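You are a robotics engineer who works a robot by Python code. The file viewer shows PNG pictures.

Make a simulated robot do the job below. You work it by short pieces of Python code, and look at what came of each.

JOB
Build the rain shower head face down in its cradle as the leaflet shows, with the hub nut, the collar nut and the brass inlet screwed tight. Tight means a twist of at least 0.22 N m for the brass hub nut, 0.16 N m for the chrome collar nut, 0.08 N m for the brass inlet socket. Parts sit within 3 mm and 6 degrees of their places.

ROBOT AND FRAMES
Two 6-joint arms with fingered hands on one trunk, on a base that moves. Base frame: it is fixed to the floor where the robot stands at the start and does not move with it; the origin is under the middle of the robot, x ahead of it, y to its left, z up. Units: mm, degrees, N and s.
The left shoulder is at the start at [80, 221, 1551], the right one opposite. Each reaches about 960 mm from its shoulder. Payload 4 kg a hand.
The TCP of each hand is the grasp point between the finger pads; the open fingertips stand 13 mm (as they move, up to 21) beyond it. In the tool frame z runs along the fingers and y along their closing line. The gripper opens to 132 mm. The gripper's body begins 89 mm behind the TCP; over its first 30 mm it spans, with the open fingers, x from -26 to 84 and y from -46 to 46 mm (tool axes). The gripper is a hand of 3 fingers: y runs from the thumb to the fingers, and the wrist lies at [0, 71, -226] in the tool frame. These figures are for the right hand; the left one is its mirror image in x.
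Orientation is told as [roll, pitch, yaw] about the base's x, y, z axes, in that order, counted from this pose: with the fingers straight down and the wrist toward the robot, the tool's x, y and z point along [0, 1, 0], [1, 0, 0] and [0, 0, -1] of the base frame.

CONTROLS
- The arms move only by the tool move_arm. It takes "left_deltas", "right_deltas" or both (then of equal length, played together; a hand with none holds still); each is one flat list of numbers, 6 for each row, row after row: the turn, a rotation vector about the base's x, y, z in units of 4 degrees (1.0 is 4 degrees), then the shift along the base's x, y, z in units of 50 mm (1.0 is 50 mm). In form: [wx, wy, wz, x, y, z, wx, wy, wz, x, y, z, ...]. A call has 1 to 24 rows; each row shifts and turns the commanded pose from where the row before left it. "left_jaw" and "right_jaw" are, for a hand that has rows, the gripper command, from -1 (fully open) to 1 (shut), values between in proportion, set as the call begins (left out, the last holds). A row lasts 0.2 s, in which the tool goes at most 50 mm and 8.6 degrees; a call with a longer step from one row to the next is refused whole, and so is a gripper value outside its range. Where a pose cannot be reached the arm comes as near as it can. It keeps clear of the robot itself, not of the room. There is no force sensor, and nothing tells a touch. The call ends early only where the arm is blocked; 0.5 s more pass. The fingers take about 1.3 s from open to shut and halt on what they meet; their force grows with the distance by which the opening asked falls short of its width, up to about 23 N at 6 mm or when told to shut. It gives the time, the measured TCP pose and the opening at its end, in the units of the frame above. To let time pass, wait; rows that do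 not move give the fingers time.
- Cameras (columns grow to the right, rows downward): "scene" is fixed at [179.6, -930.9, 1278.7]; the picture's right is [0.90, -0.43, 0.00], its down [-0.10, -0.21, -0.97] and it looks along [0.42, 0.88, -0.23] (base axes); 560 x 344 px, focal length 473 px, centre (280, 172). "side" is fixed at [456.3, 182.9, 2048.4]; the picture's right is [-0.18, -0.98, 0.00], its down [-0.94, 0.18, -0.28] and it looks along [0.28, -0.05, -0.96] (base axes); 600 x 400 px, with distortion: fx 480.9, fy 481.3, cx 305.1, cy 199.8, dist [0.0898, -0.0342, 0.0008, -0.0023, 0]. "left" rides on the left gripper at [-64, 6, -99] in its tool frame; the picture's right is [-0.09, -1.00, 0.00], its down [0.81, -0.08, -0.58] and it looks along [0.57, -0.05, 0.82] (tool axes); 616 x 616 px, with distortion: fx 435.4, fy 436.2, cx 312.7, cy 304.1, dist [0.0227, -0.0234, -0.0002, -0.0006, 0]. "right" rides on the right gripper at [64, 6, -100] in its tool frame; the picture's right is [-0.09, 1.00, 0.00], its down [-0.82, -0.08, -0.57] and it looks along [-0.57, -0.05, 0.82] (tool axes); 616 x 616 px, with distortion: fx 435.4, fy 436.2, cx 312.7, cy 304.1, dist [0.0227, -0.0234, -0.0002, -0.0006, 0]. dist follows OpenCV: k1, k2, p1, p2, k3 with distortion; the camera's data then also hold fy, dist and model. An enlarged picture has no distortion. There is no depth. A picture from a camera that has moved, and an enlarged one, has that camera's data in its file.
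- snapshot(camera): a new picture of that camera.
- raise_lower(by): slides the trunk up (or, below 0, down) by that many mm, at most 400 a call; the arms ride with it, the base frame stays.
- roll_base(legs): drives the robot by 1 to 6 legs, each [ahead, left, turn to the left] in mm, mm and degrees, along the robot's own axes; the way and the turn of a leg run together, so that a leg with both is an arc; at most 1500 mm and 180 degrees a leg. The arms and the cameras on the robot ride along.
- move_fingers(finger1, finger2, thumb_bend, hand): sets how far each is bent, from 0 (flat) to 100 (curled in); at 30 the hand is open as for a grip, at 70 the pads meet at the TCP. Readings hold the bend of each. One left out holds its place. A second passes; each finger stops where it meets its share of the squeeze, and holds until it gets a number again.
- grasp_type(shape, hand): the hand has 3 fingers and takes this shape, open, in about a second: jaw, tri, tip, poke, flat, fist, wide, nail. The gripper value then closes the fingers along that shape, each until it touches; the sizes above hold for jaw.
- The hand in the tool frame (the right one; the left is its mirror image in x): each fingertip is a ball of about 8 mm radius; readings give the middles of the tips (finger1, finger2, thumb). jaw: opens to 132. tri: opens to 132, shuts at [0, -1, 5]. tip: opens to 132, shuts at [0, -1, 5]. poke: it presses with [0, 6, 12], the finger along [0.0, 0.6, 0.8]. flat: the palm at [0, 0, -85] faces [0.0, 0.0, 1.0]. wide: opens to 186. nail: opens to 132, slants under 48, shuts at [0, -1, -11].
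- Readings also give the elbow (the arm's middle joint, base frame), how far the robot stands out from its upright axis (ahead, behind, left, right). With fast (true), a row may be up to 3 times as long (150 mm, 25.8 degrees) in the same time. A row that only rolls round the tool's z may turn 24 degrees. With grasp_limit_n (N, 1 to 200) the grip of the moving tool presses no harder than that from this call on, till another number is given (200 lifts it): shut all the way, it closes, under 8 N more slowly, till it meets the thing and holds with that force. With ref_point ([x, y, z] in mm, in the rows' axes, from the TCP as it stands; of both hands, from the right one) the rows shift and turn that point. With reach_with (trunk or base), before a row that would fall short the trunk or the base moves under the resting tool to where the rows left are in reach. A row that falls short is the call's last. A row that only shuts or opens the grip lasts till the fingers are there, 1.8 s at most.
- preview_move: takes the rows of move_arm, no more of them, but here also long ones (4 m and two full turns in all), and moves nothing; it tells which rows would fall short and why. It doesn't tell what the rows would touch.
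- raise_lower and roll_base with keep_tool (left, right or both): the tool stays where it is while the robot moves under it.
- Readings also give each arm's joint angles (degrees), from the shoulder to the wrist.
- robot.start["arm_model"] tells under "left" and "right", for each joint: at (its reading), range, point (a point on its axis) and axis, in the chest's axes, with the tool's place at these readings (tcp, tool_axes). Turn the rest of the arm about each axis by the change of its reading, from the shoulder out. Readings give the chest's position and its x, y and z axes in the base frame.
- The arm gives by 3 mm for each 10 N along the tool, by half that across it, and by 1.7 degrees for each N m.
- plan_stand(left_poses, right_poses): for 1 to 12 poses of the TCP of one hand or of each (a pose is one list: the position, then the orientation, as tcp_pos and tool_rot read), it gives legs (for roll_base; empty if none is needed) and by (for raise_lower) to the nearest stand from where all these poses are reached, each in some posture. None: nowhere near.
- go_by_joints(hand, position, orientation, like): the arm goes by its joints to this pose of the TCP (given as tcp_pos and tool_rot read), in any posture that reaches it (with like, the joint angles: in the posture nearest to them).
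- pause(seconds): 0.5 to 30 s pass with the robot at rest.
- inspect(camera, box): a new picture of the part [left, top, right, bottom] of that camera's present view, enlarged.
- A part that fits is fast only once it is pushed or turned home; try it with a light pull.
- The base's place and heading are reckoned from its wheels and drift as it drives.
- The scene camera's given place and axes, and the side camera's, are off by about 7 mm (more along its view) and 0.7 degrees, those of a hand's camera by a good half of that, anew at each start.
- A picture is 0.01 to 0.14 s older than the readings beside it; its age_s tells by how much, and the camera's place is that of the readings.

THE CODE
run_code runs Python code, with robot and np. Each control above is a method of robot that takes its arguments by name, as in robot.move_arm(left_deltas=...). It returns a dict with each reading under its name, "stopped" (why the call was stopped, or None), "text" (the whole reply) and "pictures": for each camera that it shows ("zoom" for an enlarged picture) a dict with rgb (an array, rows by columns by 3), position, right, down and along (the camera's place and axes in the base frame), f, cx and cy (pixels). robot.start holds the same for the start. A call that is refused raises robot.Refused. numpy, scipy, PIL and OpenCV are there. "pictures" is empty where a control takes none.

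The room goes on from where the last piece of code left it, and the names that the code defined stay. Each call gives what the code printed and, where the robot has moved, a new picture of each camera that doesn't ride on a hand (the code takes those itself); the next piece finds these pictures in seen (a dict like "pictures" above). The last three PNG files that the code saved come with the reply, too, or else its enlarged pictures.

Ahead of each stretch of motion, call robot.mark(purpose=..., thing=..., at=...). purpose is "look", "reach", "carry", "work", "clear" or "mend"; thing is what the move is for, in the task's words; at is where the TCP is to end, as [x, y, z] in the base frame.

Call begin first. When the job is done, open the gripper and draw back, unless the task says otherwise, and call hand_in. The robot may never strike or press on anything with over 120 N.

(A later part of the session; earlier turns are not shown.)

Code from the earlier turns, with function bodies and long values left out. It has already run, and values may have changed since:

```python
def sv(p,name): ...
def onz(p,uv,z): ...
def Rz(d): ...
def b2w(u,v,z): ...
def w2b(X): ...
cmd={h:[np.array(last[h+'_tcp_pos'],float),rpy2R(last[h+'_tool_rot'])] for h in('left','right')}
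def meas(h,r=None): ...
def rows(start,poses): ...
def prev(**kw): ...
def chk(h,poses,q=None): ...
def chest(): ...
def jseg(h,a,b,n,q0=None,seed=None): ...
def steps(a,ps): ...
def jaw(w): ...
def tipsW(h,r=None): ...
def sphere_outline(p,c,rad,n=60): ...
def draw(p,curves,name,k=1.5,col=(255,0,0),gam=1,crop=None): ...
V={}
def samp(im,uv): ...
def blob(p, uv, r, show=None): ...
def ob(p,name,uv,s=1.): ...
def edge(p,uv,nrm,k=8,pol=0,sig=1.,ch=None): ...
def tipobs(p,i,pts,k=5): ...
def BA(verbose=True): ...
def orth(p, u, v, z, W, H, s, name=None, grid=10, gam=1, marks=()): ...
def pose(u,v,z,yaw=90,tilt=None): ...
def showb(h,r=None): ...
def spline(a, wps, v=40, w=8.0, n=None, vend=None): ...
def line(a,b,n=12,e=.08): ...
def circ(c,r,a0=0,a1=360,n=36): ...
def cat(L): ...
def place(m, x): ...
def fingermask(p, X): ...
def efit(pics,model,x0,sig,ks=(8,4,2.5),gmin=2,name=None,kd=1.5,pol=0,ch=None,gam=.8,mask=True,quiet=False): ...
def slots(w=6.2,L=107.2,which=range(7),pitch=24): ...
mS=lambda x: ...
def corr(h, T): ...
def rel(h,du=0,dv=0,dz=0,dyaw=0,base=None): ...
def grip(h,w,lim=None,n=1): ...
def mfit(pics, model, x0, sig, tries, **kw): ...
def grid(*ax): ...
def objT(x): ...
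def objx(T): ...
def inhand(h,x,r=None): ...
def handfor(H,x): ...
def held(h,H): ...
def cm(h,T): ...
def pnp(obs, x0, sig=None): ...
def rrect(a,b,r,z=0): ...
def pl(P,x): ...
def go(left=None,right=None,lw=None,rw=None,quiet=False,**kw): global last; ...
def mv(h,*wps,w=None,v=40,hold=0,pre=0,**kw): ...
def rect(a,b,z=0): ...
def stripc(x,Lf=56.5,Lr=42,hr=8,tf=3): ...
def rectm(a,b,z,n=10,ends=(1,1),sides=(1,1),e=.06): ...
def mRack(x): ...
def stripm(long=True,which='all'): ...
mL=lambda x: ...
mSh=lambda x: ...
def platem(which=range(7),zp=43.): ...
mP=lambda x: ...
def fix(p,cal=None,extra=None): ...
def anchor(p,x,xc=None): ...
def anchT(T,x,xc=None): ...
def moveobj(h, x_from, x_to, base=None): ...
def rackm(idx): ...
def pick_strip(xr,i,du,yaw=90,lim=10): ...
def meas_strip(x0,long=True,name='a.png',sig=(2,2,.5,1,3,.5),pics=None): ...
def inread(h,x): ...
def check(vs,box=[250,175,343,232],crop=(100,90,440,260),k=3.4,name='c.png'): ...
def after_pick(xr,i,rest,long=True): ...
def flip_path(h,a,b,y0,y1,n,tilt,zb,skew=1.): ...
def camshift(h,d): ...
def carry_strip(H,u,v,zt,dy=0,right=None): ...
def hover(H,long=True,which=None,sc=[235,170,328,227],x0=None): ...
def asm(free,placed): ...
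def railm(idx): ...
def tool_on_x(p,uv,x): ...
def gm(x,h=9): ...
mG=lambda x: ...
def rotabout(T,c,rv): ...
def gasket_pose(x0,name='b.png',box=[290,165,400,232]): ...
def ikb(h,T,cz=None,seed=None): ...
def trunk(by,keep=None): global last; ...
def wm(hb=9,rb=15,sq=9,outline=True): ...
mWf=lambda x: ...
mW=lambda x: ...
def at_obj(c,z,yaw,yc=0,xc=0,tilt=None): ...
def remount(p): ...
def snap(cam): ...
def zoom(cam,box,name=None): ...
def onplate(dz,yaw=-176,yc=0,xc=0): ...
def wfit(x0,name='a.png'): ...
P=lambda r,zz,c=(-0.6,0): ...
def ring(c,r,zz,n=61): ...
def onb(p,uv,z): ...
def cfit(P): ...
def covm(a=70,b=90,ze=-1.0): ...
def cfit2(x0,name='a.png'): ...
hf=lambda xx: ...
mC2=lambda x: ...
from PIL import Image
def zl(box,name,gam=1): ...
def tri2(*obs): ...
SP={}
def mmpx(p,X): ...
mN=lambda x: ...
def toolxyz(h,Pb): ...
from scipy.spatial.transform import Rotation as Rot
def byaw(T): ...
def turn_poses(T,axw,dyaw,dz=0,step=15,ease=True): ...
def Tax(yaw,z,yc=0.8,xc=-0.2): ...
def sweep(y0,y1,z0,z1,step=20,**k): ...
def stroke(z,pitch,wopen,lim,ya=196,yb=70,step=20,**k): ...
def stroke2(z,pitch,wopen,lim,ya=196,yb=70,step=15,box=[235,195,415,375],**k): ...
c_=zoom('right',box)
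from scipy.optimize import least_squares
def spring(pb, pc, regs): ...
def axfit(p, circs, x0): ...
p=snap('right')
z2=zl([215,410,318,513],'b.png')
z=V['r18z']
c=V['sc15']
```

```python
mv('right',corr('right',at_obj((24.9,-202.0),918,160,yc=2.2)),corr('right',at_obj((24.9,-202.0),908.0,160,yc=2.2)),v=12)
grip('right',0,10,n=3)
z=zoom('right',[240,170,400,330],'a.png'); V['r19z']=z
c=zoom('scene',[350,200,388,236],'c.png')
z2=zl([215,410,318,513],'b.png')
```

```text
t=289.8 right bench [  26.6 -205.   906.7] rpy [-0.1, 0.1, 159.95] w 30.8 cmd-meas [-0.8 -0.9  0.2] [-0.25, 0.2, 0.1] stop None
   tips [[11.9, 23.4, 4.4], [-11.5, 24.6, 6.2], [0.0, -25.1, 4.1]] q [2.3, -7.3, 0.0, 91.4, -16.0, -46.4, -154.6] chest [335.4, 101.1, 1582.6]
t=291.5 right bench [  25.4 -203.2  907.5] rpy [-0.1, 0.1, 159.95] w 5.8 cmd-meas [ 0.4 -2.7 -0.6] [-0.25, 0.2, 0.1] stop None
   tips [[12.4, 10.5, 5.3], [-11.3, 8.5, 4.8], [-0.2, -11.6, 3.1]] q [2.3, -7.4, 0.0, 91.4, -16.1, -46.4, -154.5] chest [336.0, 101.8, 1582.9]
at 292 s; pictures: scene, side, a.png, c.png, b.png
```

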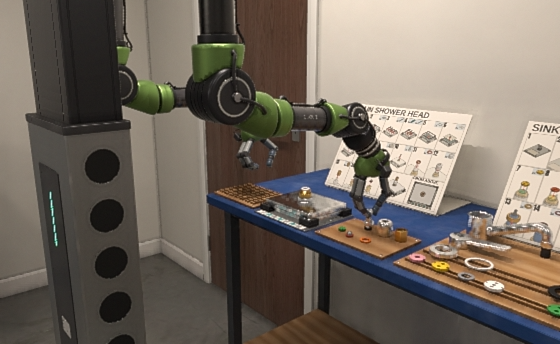

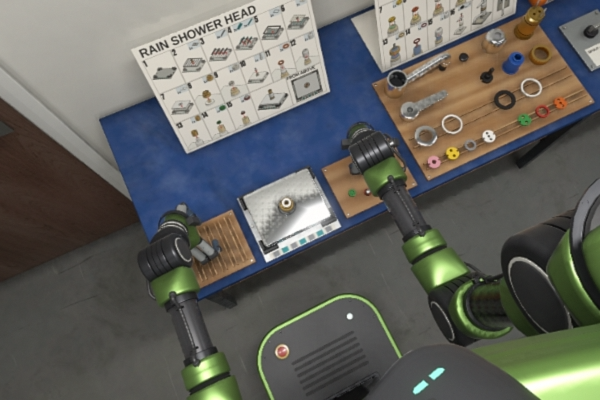

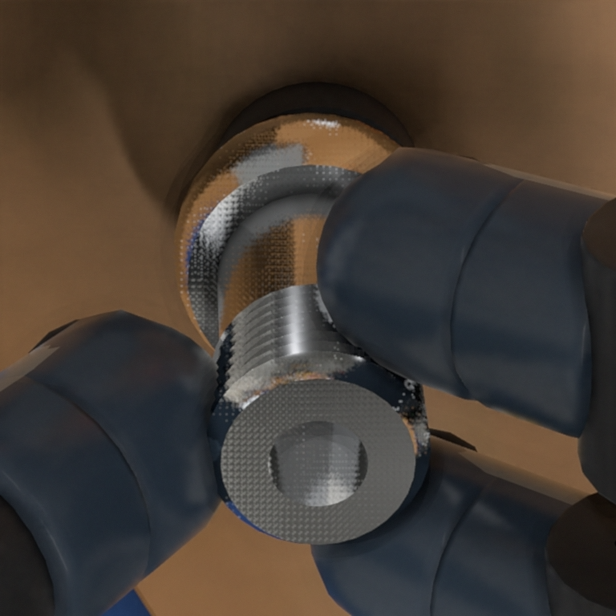

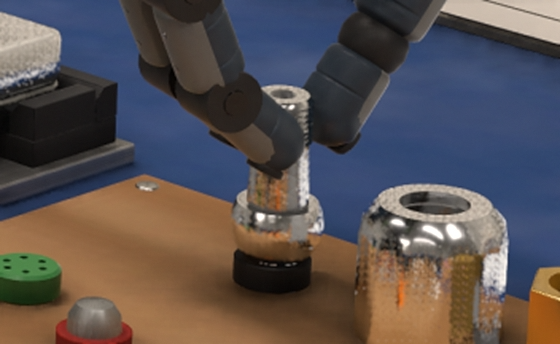

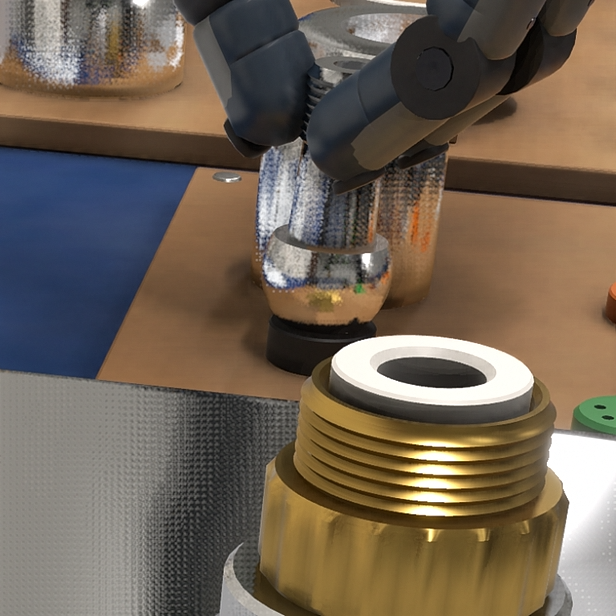

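```python
robot.mark(purpose='carry',thing='chrome ball joint',at=list(map(float,b2w(0,0,965))))
mv('right',rel('right',0,0,6),rel('right',0,0,22),v=8)
z=zoom('right',[240,170,400,330],'a.png'); V['r20z']=z
c=zoom('scene',[350,195,388,231],'c.png'); V['sc16']=c
z2=zl([215,410,318,513],'b.png')
```

```text
t=292.9 right bench [  25.4 -203.9  928.3] rpy [-0.1, 0.1, 159.95] w 5.2 cmd-meas [ 0.4 -1.9  0.6] [-0.25, 0.2, 0.1] stop None
   tips [[12.4, 10.5, 5.3], [-12.4, 9.0, 6.6], [-0.2, -11.6, 3.1]] q [2.3, -7.9, 0.0, 95.7, -15.1, -50.0, -156.0] chest [336.0, 101.8, 1582.9]
at 293 s; pictures: scene, side, a.png, c.png, b.png
```

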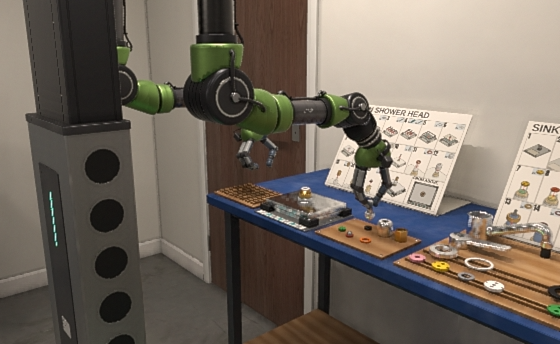

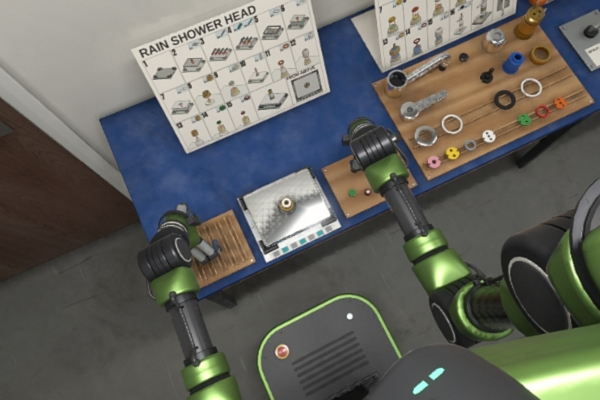

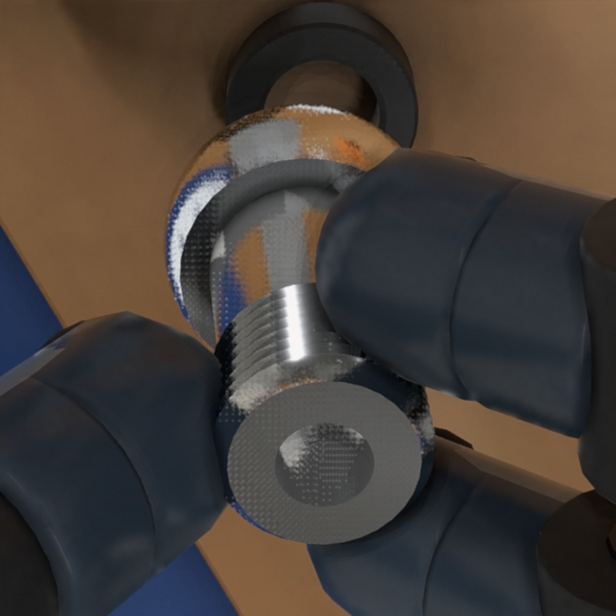

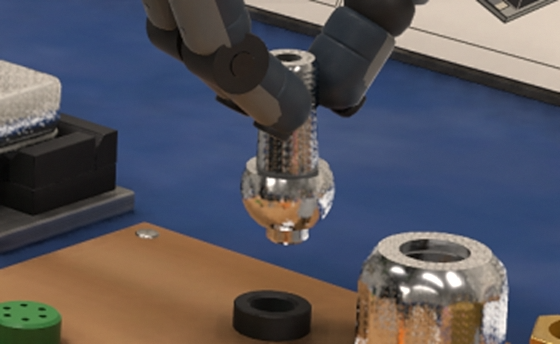

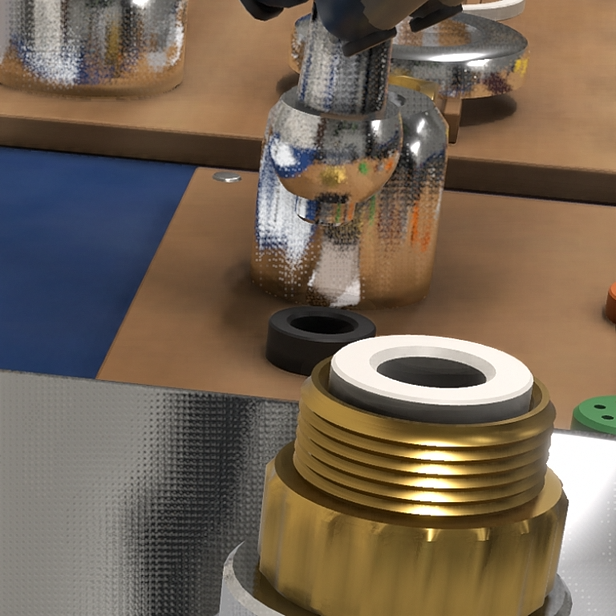

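```python
def revfit(obs,x0,sig=(5,5,5,10,10),verbose=True):
    # obs: (pic, kind, r, zloc, pixels); kind 'c' circle, 's' sphere silhouette, 'y' cylinder silhouette, 'p' point on axis; x=[u,v,z,tu,tv]
    R_=[]
    for p,kind,r,zl_,pix in obs:
        pf=p if p.get('_fixed') else fix(p); o=np.array(w2b(pf['position']))
        for q in pix:
            d=np.array(w2b(onz(pf,q,o[2]-100)))-o; R_.append((o,d/np.linalg.norm(d),kind,r,zl_))
    x0=np.array(x0,float)
    def res(v):
        a=Rot.from_rotvec(np.radians([v[3],v[4],0])).as_matrix()[:,2]; out=[]
        for o,d,kind,r,zl_ in R_:
            c=v[:3]+a*zl_
            if kind=='c':
                P=o+d*((c-o)@a)/(d@a); out.append(np.linalg.norm(P-c)-r)
            elif kind=='s': out.append(np.linalg.norm(np.cross(c-o,d))-r)
            elif kind=='y': n=np.cross(d,a); out.append(abs((c-o)@n)/np.linalg.norm(n)-r)
            elif kind=='p': out+=list(np.cross(c-o,d))
        return np.r_[out,0.1*(v-x0)/np.array(sig)]
    s=least_squares(res,x0)
    if verbose: print('rev',np.round(s.x,2),'res',np.round(s.fun[:-5],2))
    return s.x
x_=revfit([(V['r18z'],'c',6.85,0,[(220,372),(384,372),(301,301),(301,446)]),(V['r18z'],'c',10.7,-30.2,[(193,215),(407,215),(300,131)]),(V['r18z'],'s',12,-35.6,[(180,205),(420,205),(300,87)])],[24.8,-202,910,0,0],sig=(5,5,1,10,10))
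x_=revfit([(V['r20z'],'c',6.85,0,[(228,463),(421,463),(324,381),(324,543)]),(V['r20z'],'c',10.7,-30.2,[(181,265),(297,159),(220,190)]),(V['r20z'],'s',12,-35.6,[(166,240),(305,104),(200,148),(375,128)])],[24.8,-202,931.5,0,0],sig=(5,5,1,10,10))
xb=np.array([x_[0],x_[1],x_[2],0,x_[3],x_[4]]); HB=inhand('right',xb); print(HB[0],HB[1][:,2])
c=V['sc16']
a=Rot.from_rotvec(np.radians([x_[3],x_[4],0])).as_matrix()[:,2]
draw(fix(c),[ring(x_[:2]+a[:2]*zz,r,x_[2]+zz) for r,zz in ((6.85,0),(10.7,-30.2),(12,-35.6),(5.5,-50.5))],'a.png',k=2)
```

```text
rev [  24.8 -201.8  909.8    0.6   -0.4] res [ 0.   0.  -0.  -0.1 -0.  -0.1 -0.3  0.1  0.1  0.2]
rev [  23.5 -203.6  930.7   -0.8   -2.5] res [ 0.1  0.   0.1 -0.  -0.1 -0.3 -0.2 -0.   0.2  0.2 -0. ]
[ 0.3  1.9 -2.4] [ 0.  0. -1.]
at 293 s; pictures: a.png
```

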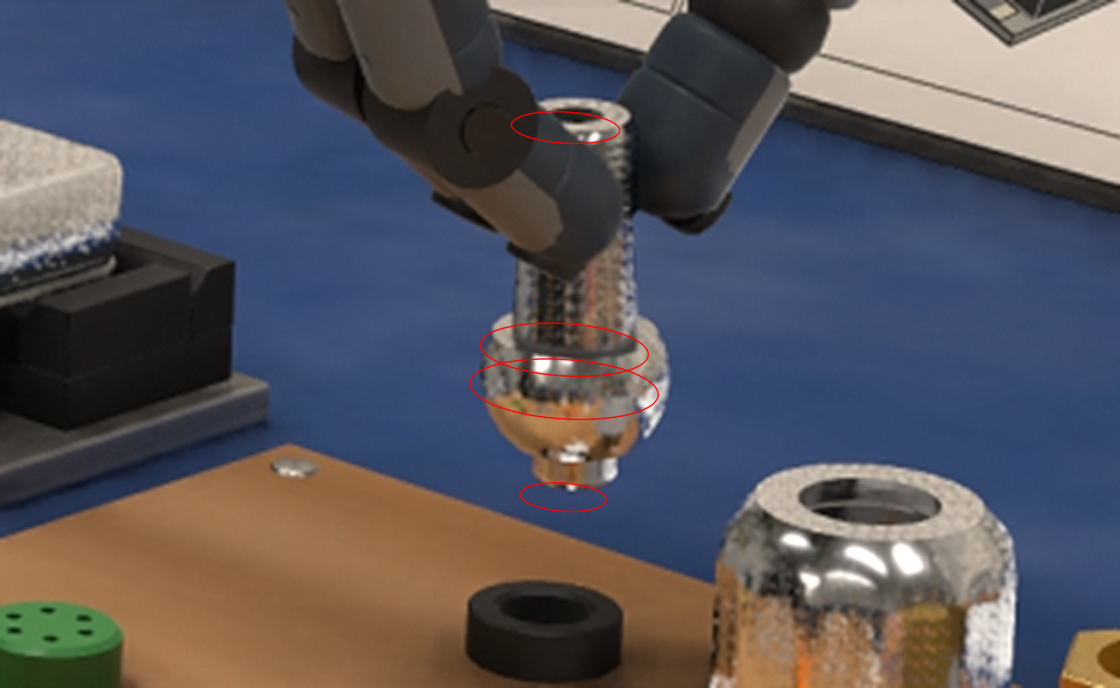

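```python
xb=np.array([x_[0],x_[1],x_[2],0,-1.2,-2.3]); HB=inhand('right',xb)
hf=lambda xx: cm('right',handfor(HB,xx))
mv('right',hf([22,-185,958,2,-0.8,-1.5]),hf([10,-90,984,12,0,0]),hf([1,-15,985,19,0,0]),hf([0.3,0,977,20,0,0]),v=36)
z=zoom('right',[240,170,400,330],'a.png'); V['r21z']=z
c=zoom('scene',[286,164,326,196],'c.png'); V['sc17']=c
z2=zl([190,410,303,523],'b.png'); V['l38z']=z2
```

```text
t=295.2 right bench [  2.8   1.4 973.3] rpy [-0.4, -2.4, 179.95] w 5.6 cmd-meas [-0.8 -2.4  1. ] [0.04, 0.07, 0.01] stop None
   tips [[12.4, 10.5, 5.3], [-12.4, 9.0, 6.6], [-0.2, -11.6, 3.1]] q [-28.2, -4.6, 0.0, 100.4, -18.9, -62.8, -147.3] chest [335.8, 102.1, 1582.9]
at 295 s; pictures: scene, side, a.png, c.png, b.png
```

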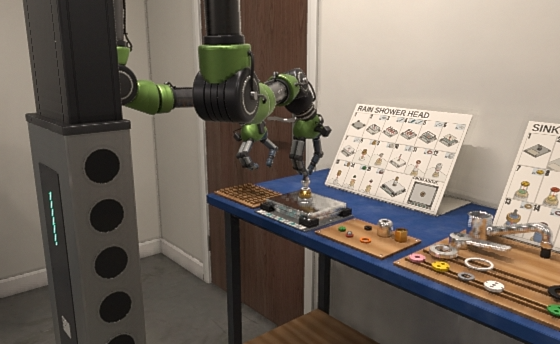

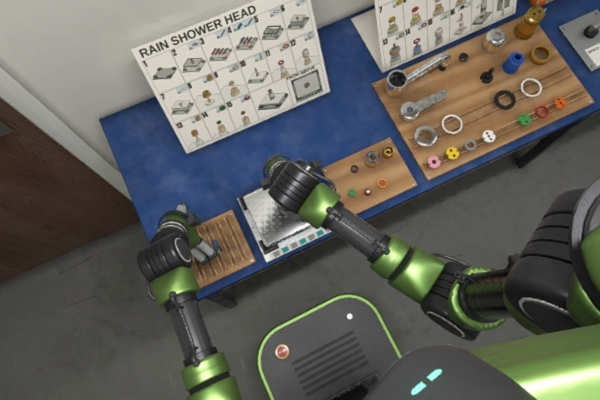

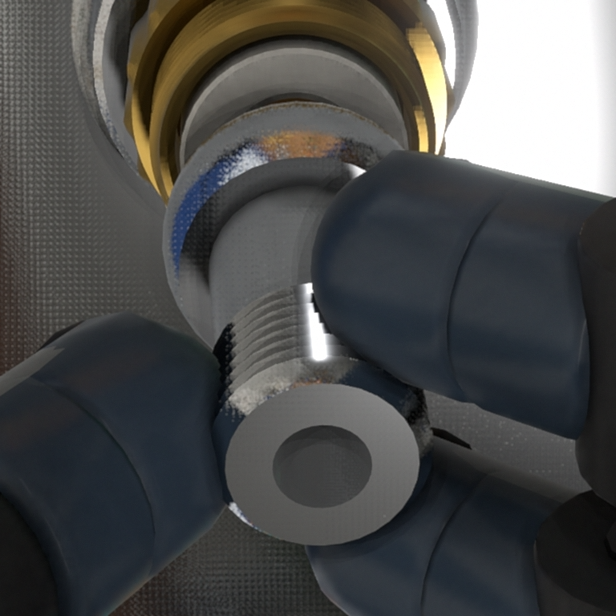

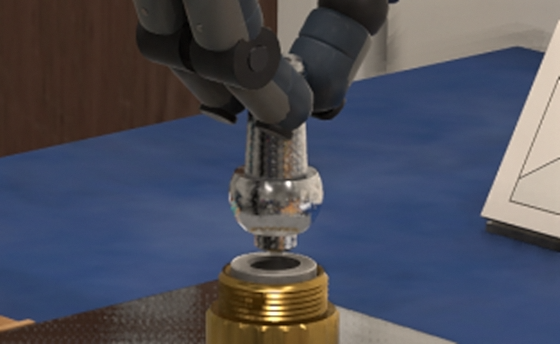

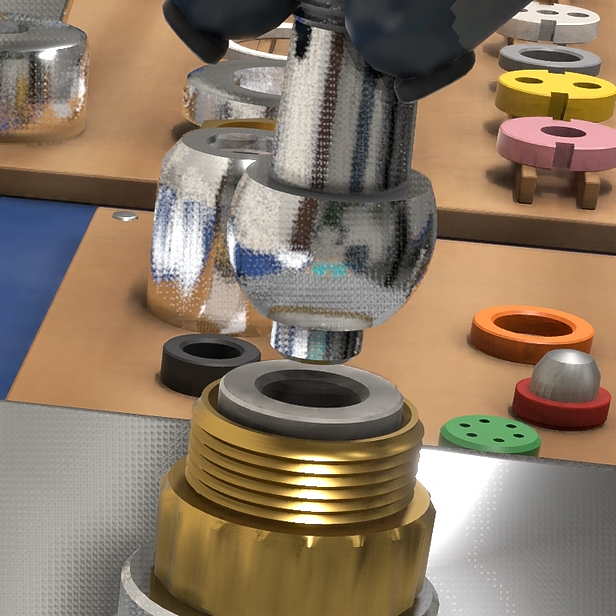

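```python
mv('right',rel('right',0,0.4,-3),rel('right',0,0.4,-8.8),v=3)
c=zoom('scene',[286,164,326,196],'c.png')
z2=zl([190,410,303,523],'b.png')
```

```text
t=296.4 right bench [  1.7   1.5 965.8] rpy [-0.4, -2.4, 179.95] w 5.6 cmd-meas [ 0.3 -2.1 -0.3] [0.04, 0.07, 0.01] stop None
   tips [[12.4, 10.5, 5.3], [-12.4, 9.0, 6.6], [-0.2, -11.6, 3.1]] q [-28.2, -4.7, 0.0, 99.1, -19.1, -61.6, -146.8] chest [335.8, 102.3, 1582.9]
at 296 s; pictures: scene, side, c.png, b.png
```

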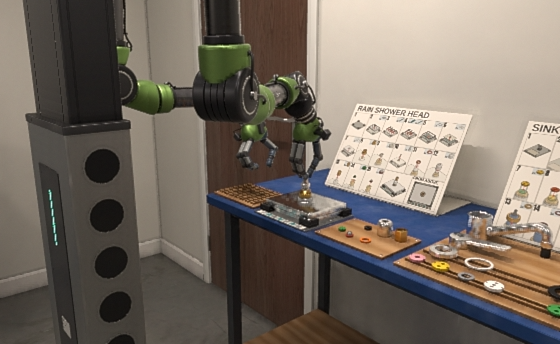

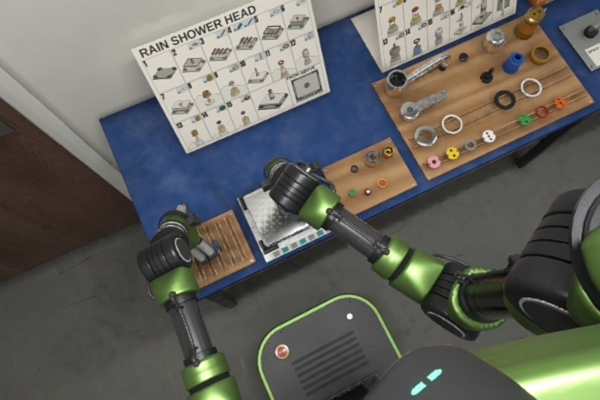

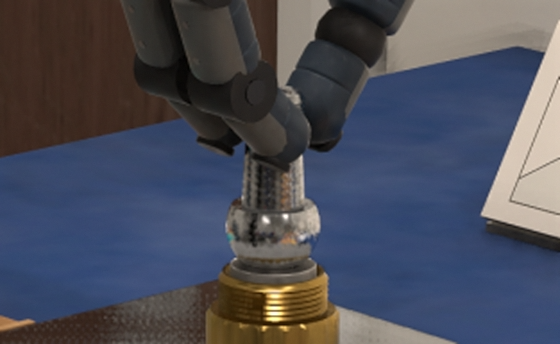

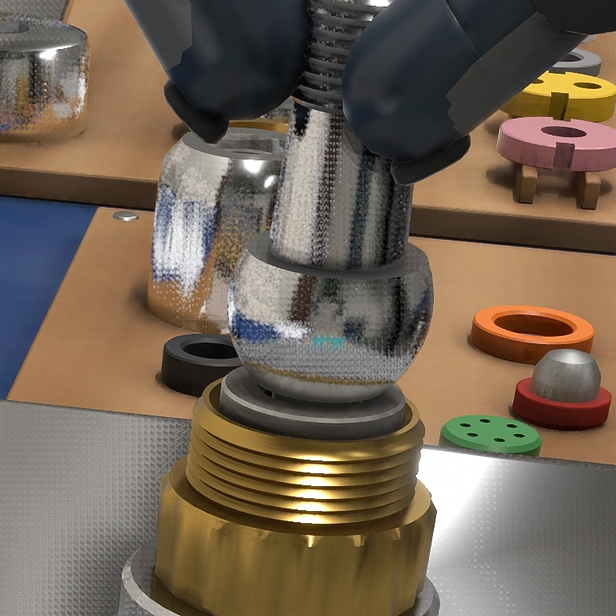

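```python
mv('right',rel('right',0.6,0.3,-1.0),v=1.5)
z1=zoom('left',[190,410,303,523])
robot.mark(purpose='clear',thing='chrome ball joint',at=list(map(float,b2w(0,0,990))))
T=cmd['right']; go(right=[T,T],rw=32)
c=zoom('scene',[286,164,326,196],'c.png'); V['sc18']=c
z2=zoom('left',[190,410,303,523]); V['l39z']=z2
Image.fromarray(np.hstack([z1['rgb'][::-1,::-1],z2['rgb'][::-1,::-1]])).save('b.png')
z=zoom('right',[240,170,400,330],'a.png'); V['r22z']=z
```

```text
t=297.1 right bench [  2.8   2.  963.6] rpy [-0.4, -2.4, 179.95] w 5.6 cmd-meas [-0.1 -2.4  0.9] [0.04, 0.07, 0.01] stop None
   tips [[12.4, 10.5, 5.3], [-12.4, 9.0, 6.6], [-0.2, -11.6, 3.1]] q [-28.3, -4.6, 0.0, 98.9, -19.2, -61.4, -146.6] chest [336.6, 102.6, 1583.0]
t=298.4 right bench [  2.3   2.2 964.6] rpy [-0.4, -2.4, 179.95] w 32.7 cmd-meas [ 0.3 -2.6 -0.1] [0.04, 0.07, 0.01] stop None
   tips [[11.9, 23.9, 5.0], [-11.9, 24.6, 5.6], [-0.6, -24.5, 4.5]] q [-28.2, -4.5, 0.0, 98.7, -19.2, -61.3, -146.7] chest [336.5, 102.5, 1583.0]
at 298 s; pictures: scene, side, c.png, b.png, a.png
```

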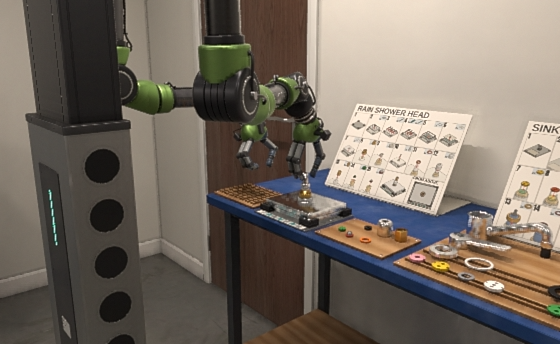

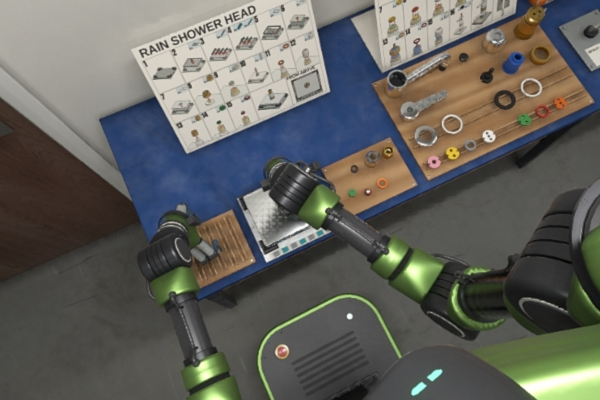

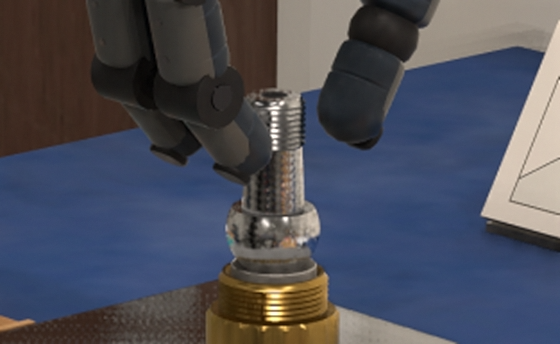

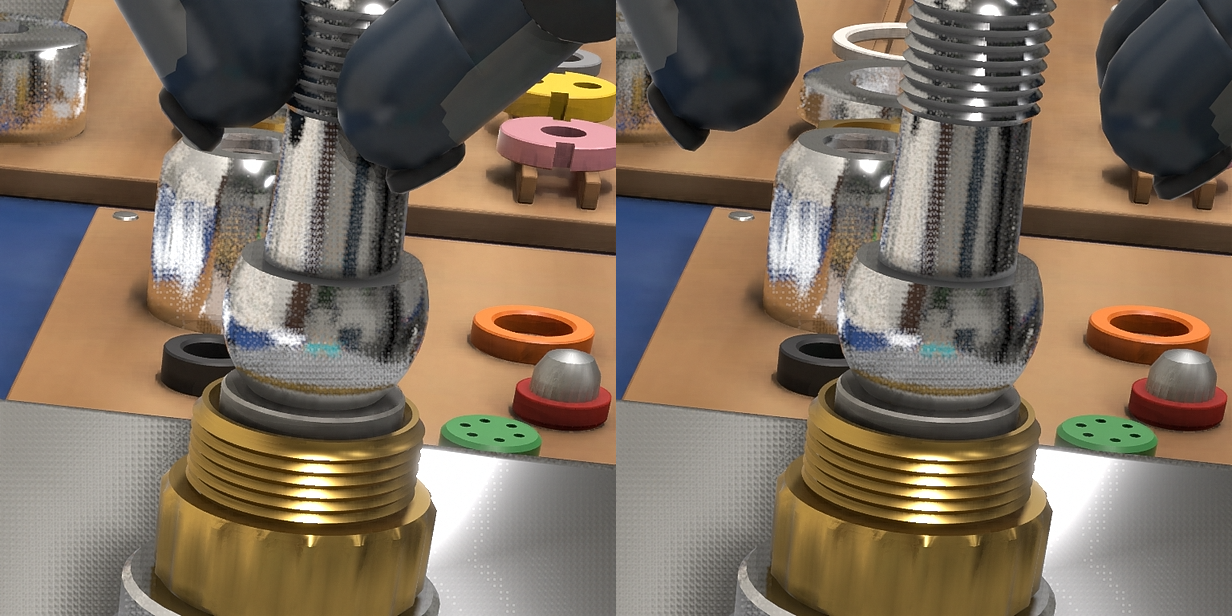

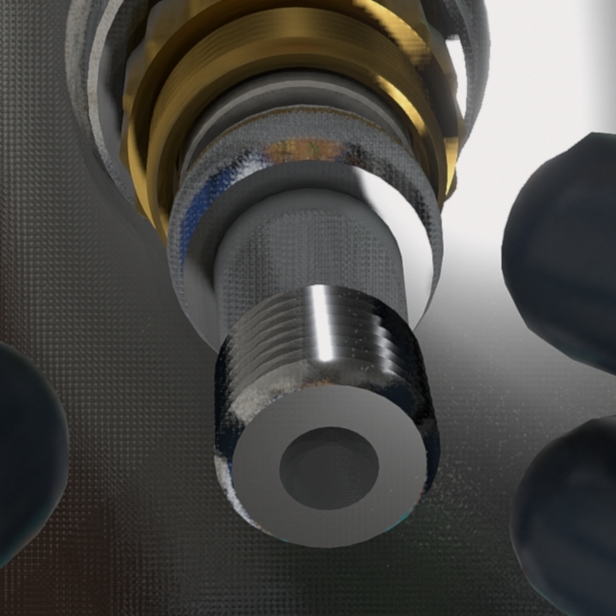

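```python
last=robot.grasp_type(shape='nail',hand='right')
robot.mark(purpose='reach',thing='orange O-ring',at=list(map(float,b2w(-42.3,-250.8,855))))
mv('right',cm('right',pose(0,-3,980,180)),cm('right',pose(-10,-60,985,172)),cm('right',pose(-38,-215,930,152)),cm('right',pose(-42.3,-250.8,878,147)),w=40,v=42,pre=0)
p=snap('right'); V['r23']=p; sv(p,'a.png')
z=zoom('right',[245,170,385,310],'b.png'); V['r23z']=z
c=zoom('scene',[330,195,410,250],'c.png')
```

```text
t=301.7 right bench [ -41.  -249.4  878.6] rpy [-0.3, 0.0, 147.45] w 40.0 cmd-meas [-1.2 -2.8 -0.8] [-0.25, 0.16, -0.45] stop None
   tips [[12.4, 28.5, -11.2], [-12.2, 28.0, -11.5], [-0.3, -29.3, -12.4]] q [9.7, -14.8, 0.0, 93.2, -21.8, -42.8, -145.1] chest [336.4, 100.8, 1582.8]
at 302 s; pictures: scene, side, a.png, b.png, c.png
```

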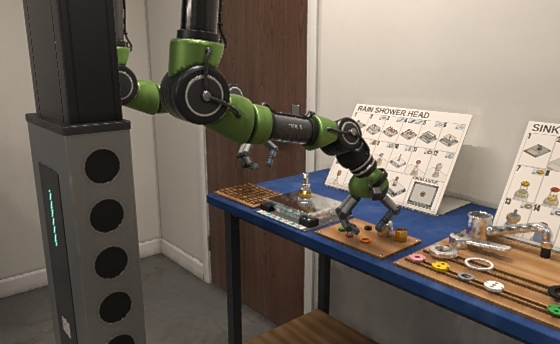

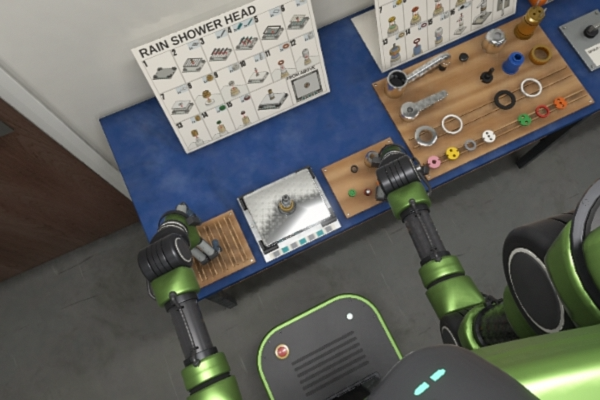

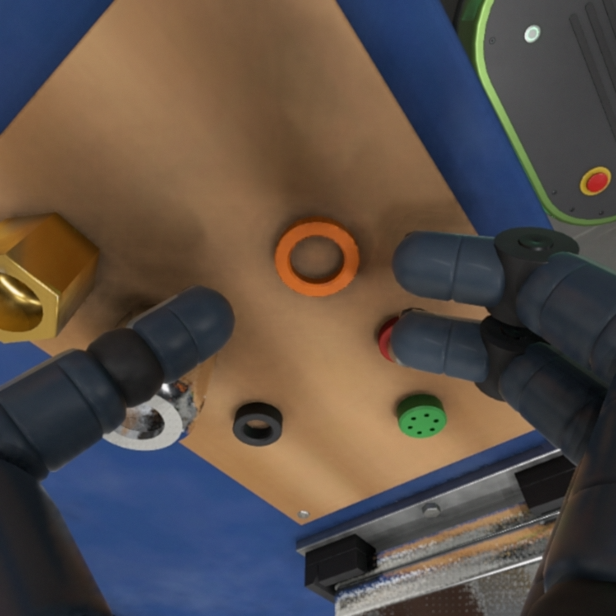

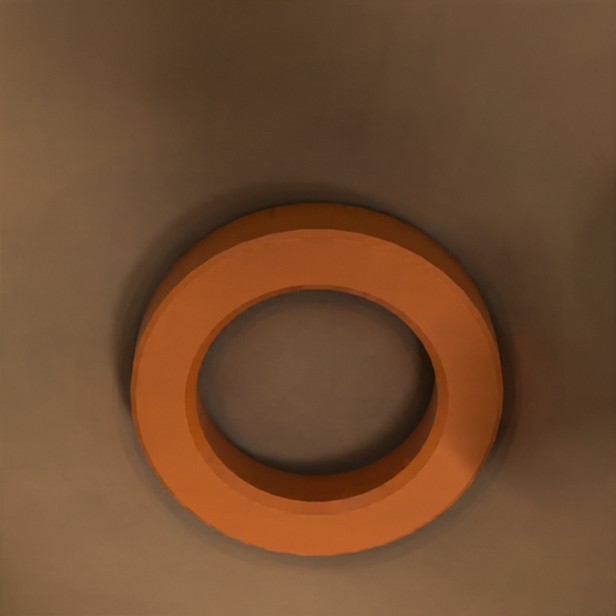

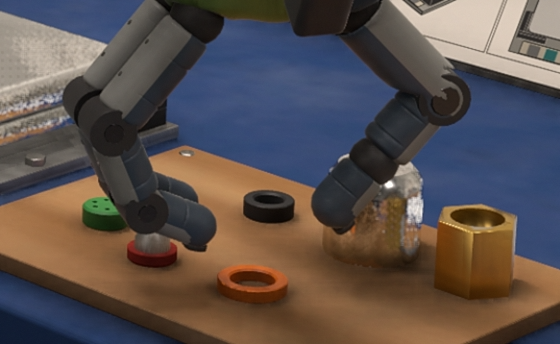

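```python
z=V['r23z']
for zz in (862,863,864):
    print(zz,cfit([onb(z,q,zz) for q in [(131,395),(503,395),(317,229),(317,556)]]),cfit([onb(z,q,zz) for q in [(186,402),(449,402),(317,285),(317,515)]]),cfit([onb(z,q,zz-4) for q in [(200,385),(435,385),(317,475)]]))
def ontoolx(p,q,xt,h='right'):
    T=meas(h); pf=fix(p); o=T[1].T@(np.array(pf['position'])-T[0]); d=T[1].T@(np.array(onz(pf,q,pf['position'][2]-100))-np.array(pf['position'])); return np.round(o+d*(xt-o[0])/d[0],1)
p=V['r23']
print('thumb',ontoolx(p,(203,318),0),ontoolx(p,(125,367),0),ontoolx(p,(0,425),0))
print('finger1',ontoolx(p,(425,265),12),ontoolx(p,(535,243),21))
for k in ('inlet','collar','red','green'): print(k,toolxyz('right',SP[k]))
```

```text
862 [ -40.2 -248.6   13.2    0.1] [ -40.1 -248.4    9.3    0. ] [ -40.2 -248.6    8.6    0. ]
863 [ -40.5 -249.    13.1    0.1] [ -40.4 -248.8    9.3    0. ] [ -40.6 -249.     8.5    0. ]
864 [ -40.9 -249.5   13.     0.1] [ -40.8 -249.3    9.2    0. ] [ -40.9 -249.4    8.5    0. ]
thumb [  0.  -30.3 -10.8] [  0.  -44.9 -28. ] [  0.  -65.6 -43.4]
finger1 [ 12.   26.5 -11.9] [ 21.   46.4 -21.4]
inlet [  8.8 -83.2  -6.8]
collar [-31.9 -57.2 -15. ]
red [-33.1  29.1   7.2]
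green [-72.7  36.4  12.9]
at 302 s; pictures: none, as the robot has not moved
```

```python
mv('right',corr('right',at_obj((-40.8,-249.4),866,147,yc=1.0)),corr('right',at_obj((-40.8,-249.4),855.3,147,yc=1.0)),v=9,w=34)
z=zoom('right',[235,220,395,380]); a=z['rgb']
c1=zoom('scene',[335,210,400,255])
grip('right',0,5,n=4)
z=zoom('right',[235,220,395,380]); Image.fromarray(np.hstack([a,z['rgb']])).save('a.png'); V['r24z']=z
c=zoom('scene',[335,210,400,255]); Image.fromarray(np.hstack([c1['rgb'],c['rgb']])).save('c.png')
```

```text
t=302.8 right bench [ -40.  -251.2  856.2] rpy [0.2, 0.0, 146.65] w 33.7 cmd-meas [-1.2 -1.5 -1.7] [-0.08, 0.05, -0.1] stop None
   tips [[12.0, 25.5, -11.2], [-11.8, 24.7, -10.2], [0.0, -26.4, -11.3]] q [9.4, -13.2, 0.0, 87.9, -24.9, -40.2, -141.3] chest [336.2, 101.0, 1582.9]
t=304.4 right bench [ -41.1 -251.1  855. ] rpy [0.2, -0.1, 146.65] w 16.5 cmd-meas [-0.1 -1.6 -0.5] [-0.14, -0.03, -0.1] stop None
   tips [[12.1, 14.9, -10.9], [-12.4, 16.4, -10.0], [-0.2, -17.0, -13.2]] q [9.3, -13.2, 0.0, 87.8, -24.9, -40.2, -141.2] chest [336.1, 101.0, 1582.8]
at 304 s; pictures: scene, side, a.png, c.png
```

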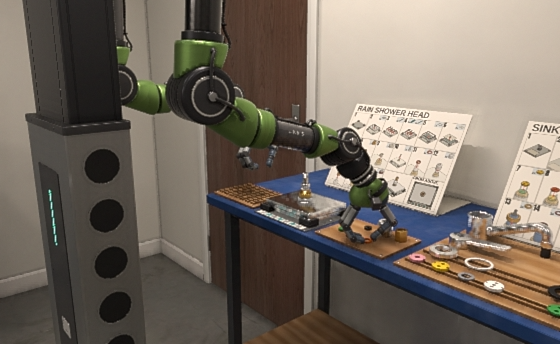

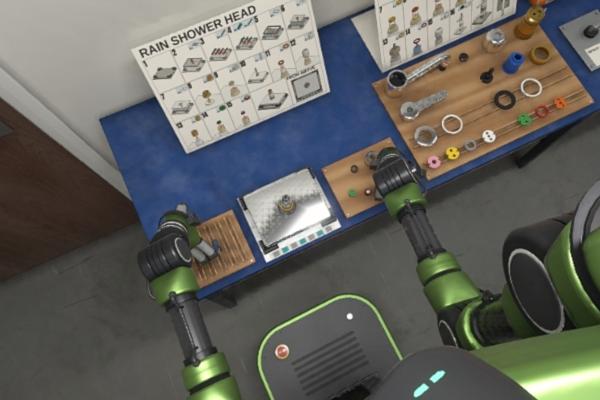

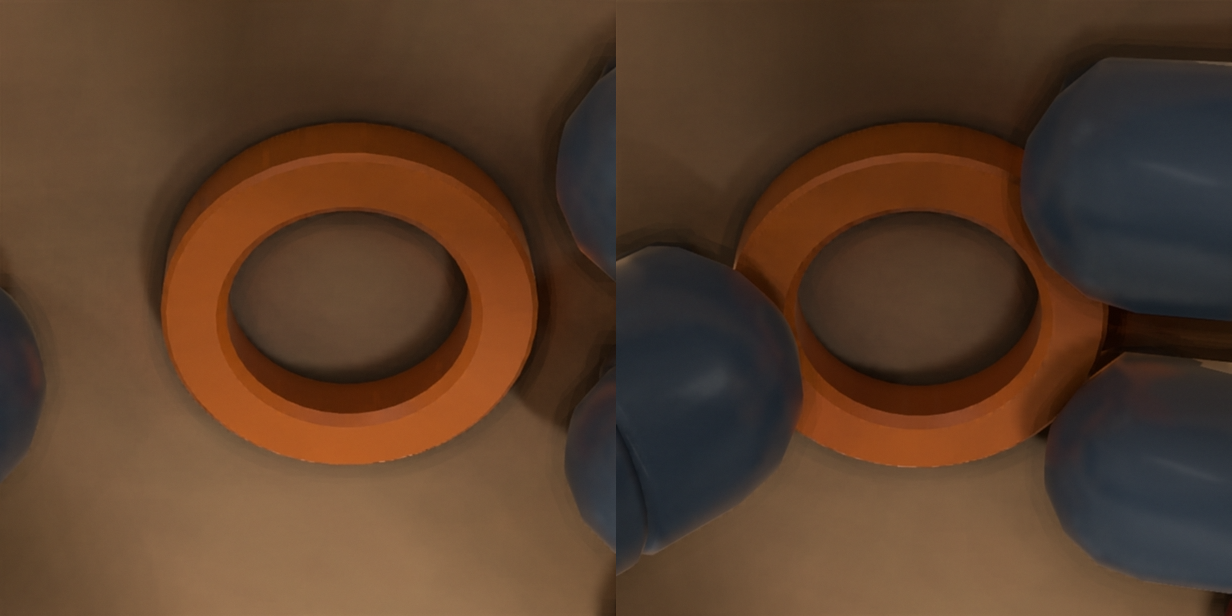

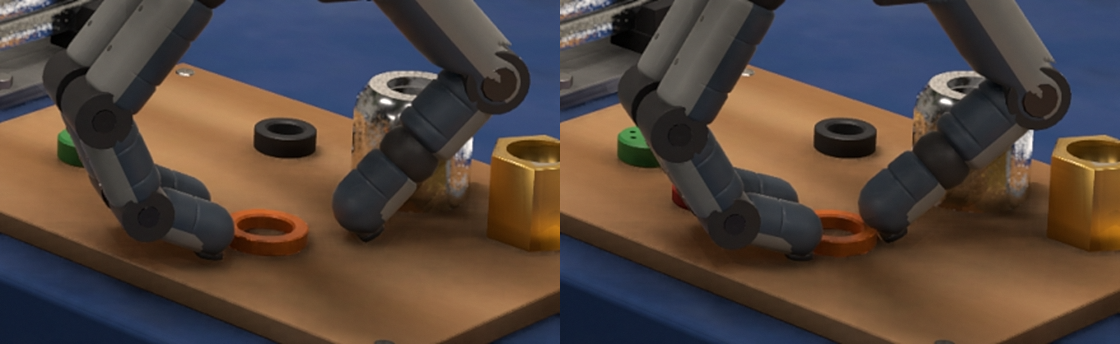

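```python
robot.mark(purpose='carry',thing='orange O-ring',at=list(map(float,b2w(0,0,940))))
mv('right',rel('right',0,0,6),rel('right',0,0,24),v=8)
z=zoom('right',[235,220,395,380],'a.png'); V['r25z']=z
c=zoom('scene',[335,205,400,250],'c.png')
```

```text
t=305.7 right bench [ -43.  -252.3  878.8] rpy [0.4, -0.2, 146.55] w 14.6 cmd-meas [ 1.8 -0.5 -0.3] [-0.03, -0.22, -0.0] stop None
   tips [[12.1, 14.2, -11.0], [-11.9, 14.8, -10.8], [0.0, -16.5, -12.4]] q [9.4, -14.5, 0.0, 92.9, -23.0, -43.6, -143.7] chest [336.5, 100.8, 1582.8]
at 306 s; pictures: scene, side, a.png, c.png
```

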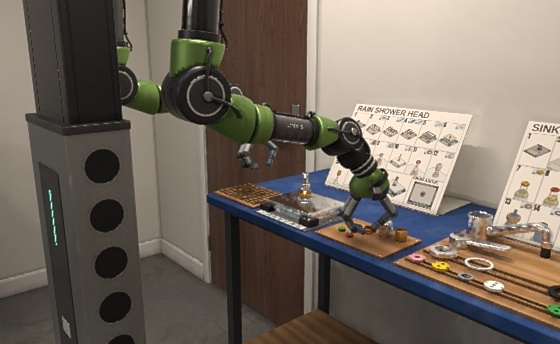

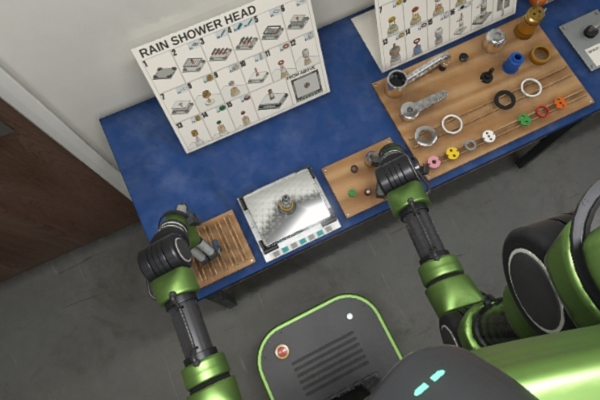

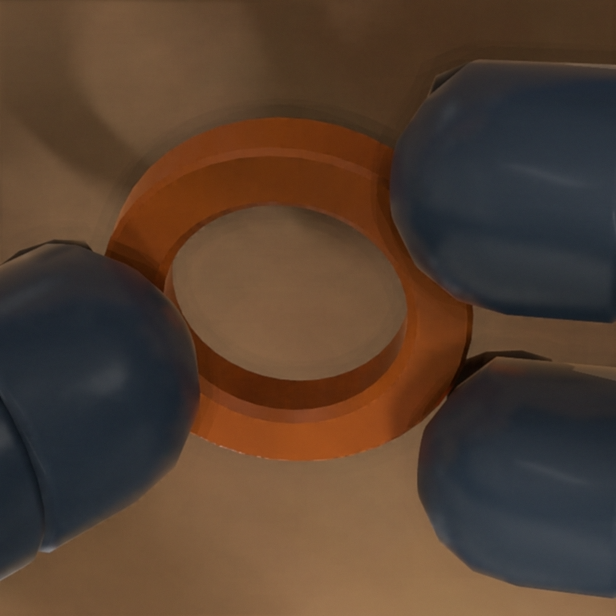

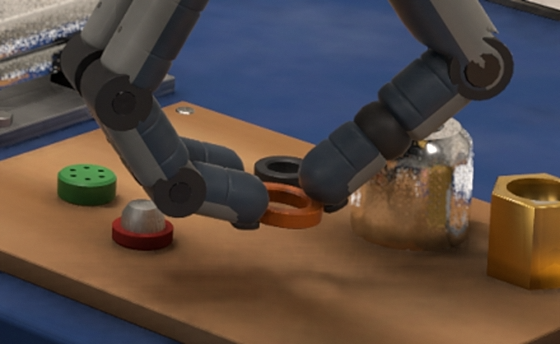

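```python
z=V['r24z']
ORM=cat([circ((0,0,-0.3),13.0),circ((0,0,0),9.2)])
def ofit(z,pix,x0):
    return revfit([(z,'c',13.0,-0.3,pix[0]),(z,'c',9.2,0,pix[1]),(z,'c',8.5,-4,pix[2]),(z,'c',13,-4,pix[3])],x0,sig=(5,5,3,15,15))
xo=ofit(V['r23z'],[[(131,395),(503,395),(317,229),(317,556)],[(186,402),(449,402),(317,285),(317,515)],[(317,475),(230,446),(404,446)],[(317,203)]],[-40.7,-249,863.5,0,0])
xo=ofit(V['r25z'],[[(280,148),(472,315),(300,460),(192,435),(125,225)],[(163,290),(275,201),(418,310),(300,423)],[(200,338),(300,380),(390,340)],[(275,117),(160,161),(385,145)]],[-43,-251,887,0,0])
a=Rot.from_rotvec(np.radians([xo[3],xo[4],0])).as_matrix()
def ringx(x,r,zl_): 
    a=Rot.from_rotvec(np.radians([x[3],x[4],0])).as_matrix()
    return np.array([b2w(*(np.array(x[:3])+a@np.array([r*np.cos(t),r*np.sin(t),zl_]))) for t in np.linspace(0,2*np.pi,73)])
draw(fix(V['r25z']),[ringx(xo,13,-0.3),ringx(xo,9.2,0),ringx(xo,8.5,-4),ringx(xo,13,-4)],'a.png',k=1.3,col=(0,255,0))
HO=inhand('right',[xo[0],xo[1],xo[2],0,xo[3],xo[4]]); print(np.round(HO[0],2),np.round(np.degrees(HO[1][:2,2]),1))
```

```text
rev [ -41.  -249.6  864.4    0.1   -0.1] res [-0.1 -0.1 -0.   0.  -0.1 -0.1 -0.1  0.  -0.2  0.1  0.1  0.2]
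rev [ -41.  -253.2  885.1    3.1    1.7] res [-0.1 -0.2  0.   0.1 -0.1 -0.4 -0.1 -0.1  0.2 -0.2 -0.1 -0.   0.3  0.2  0.1]
[-0.2 -2.2 -6.3] [ 2. -3.]
at 306 s; pictures: a.png
```

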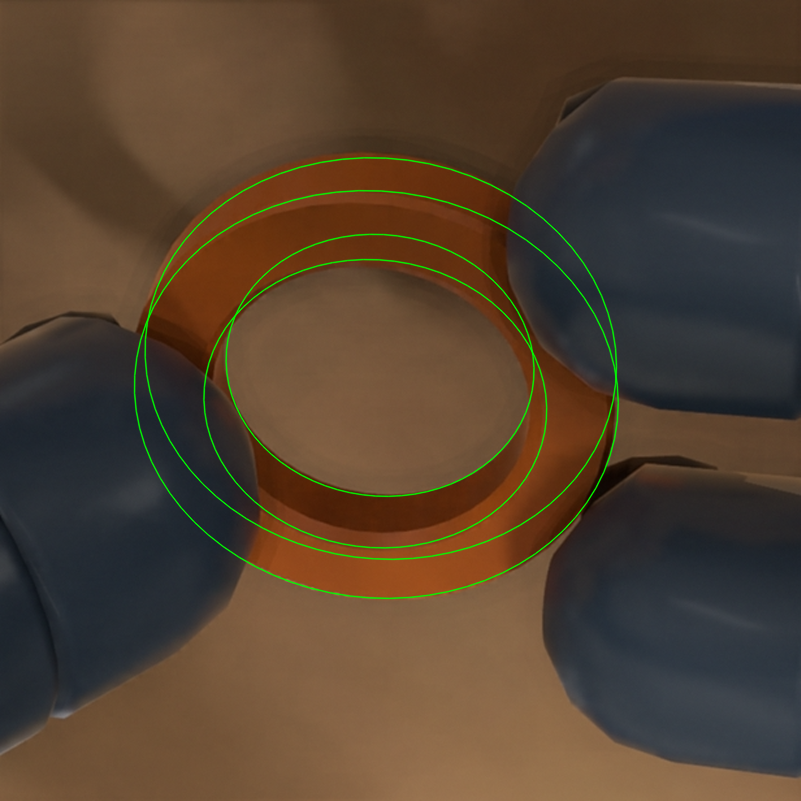

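```python
hf=lambda xx: cm('right',handfor(HO,xx))
mv('right',hf([-40,-235,925,3,2,1]),hf([-25,-130,975,18,0,0]),hf([-3,-25,986,31,0,0]),hf([-0.2,-0.3,978.5,33,0,0]),v=38)
z=zoom('right',[235,220,395,380],'a.png'); V['r26z']=z
c=zoom('scene',[286,160,326,192],'c.png'); V['sc19']=c
z2=zl([180,450,293,563],'b.png'); V['l40z']=z2
```

```text
t=308.0 right bench [ -2.6  -0.6 973.5] rpy [2.1, 2.9, 179.45] w 15.0 cmd-meas [ 0.6 -1.5 -1.6] [0.05, -0.05, 0.14] stop None
   tips [[12.1, 14.2, -11.0], [-11.9, 14.8, -10.8], [0.0, -16.5, -12.4]] q [-31.7, -7.4, 0.0, 101.9, -27.0, -60.1, -141.6] chest [335.1, 100.9, 1583.5]
at 308 s; pictures: scene, side, a.png, c.png, b.png
```

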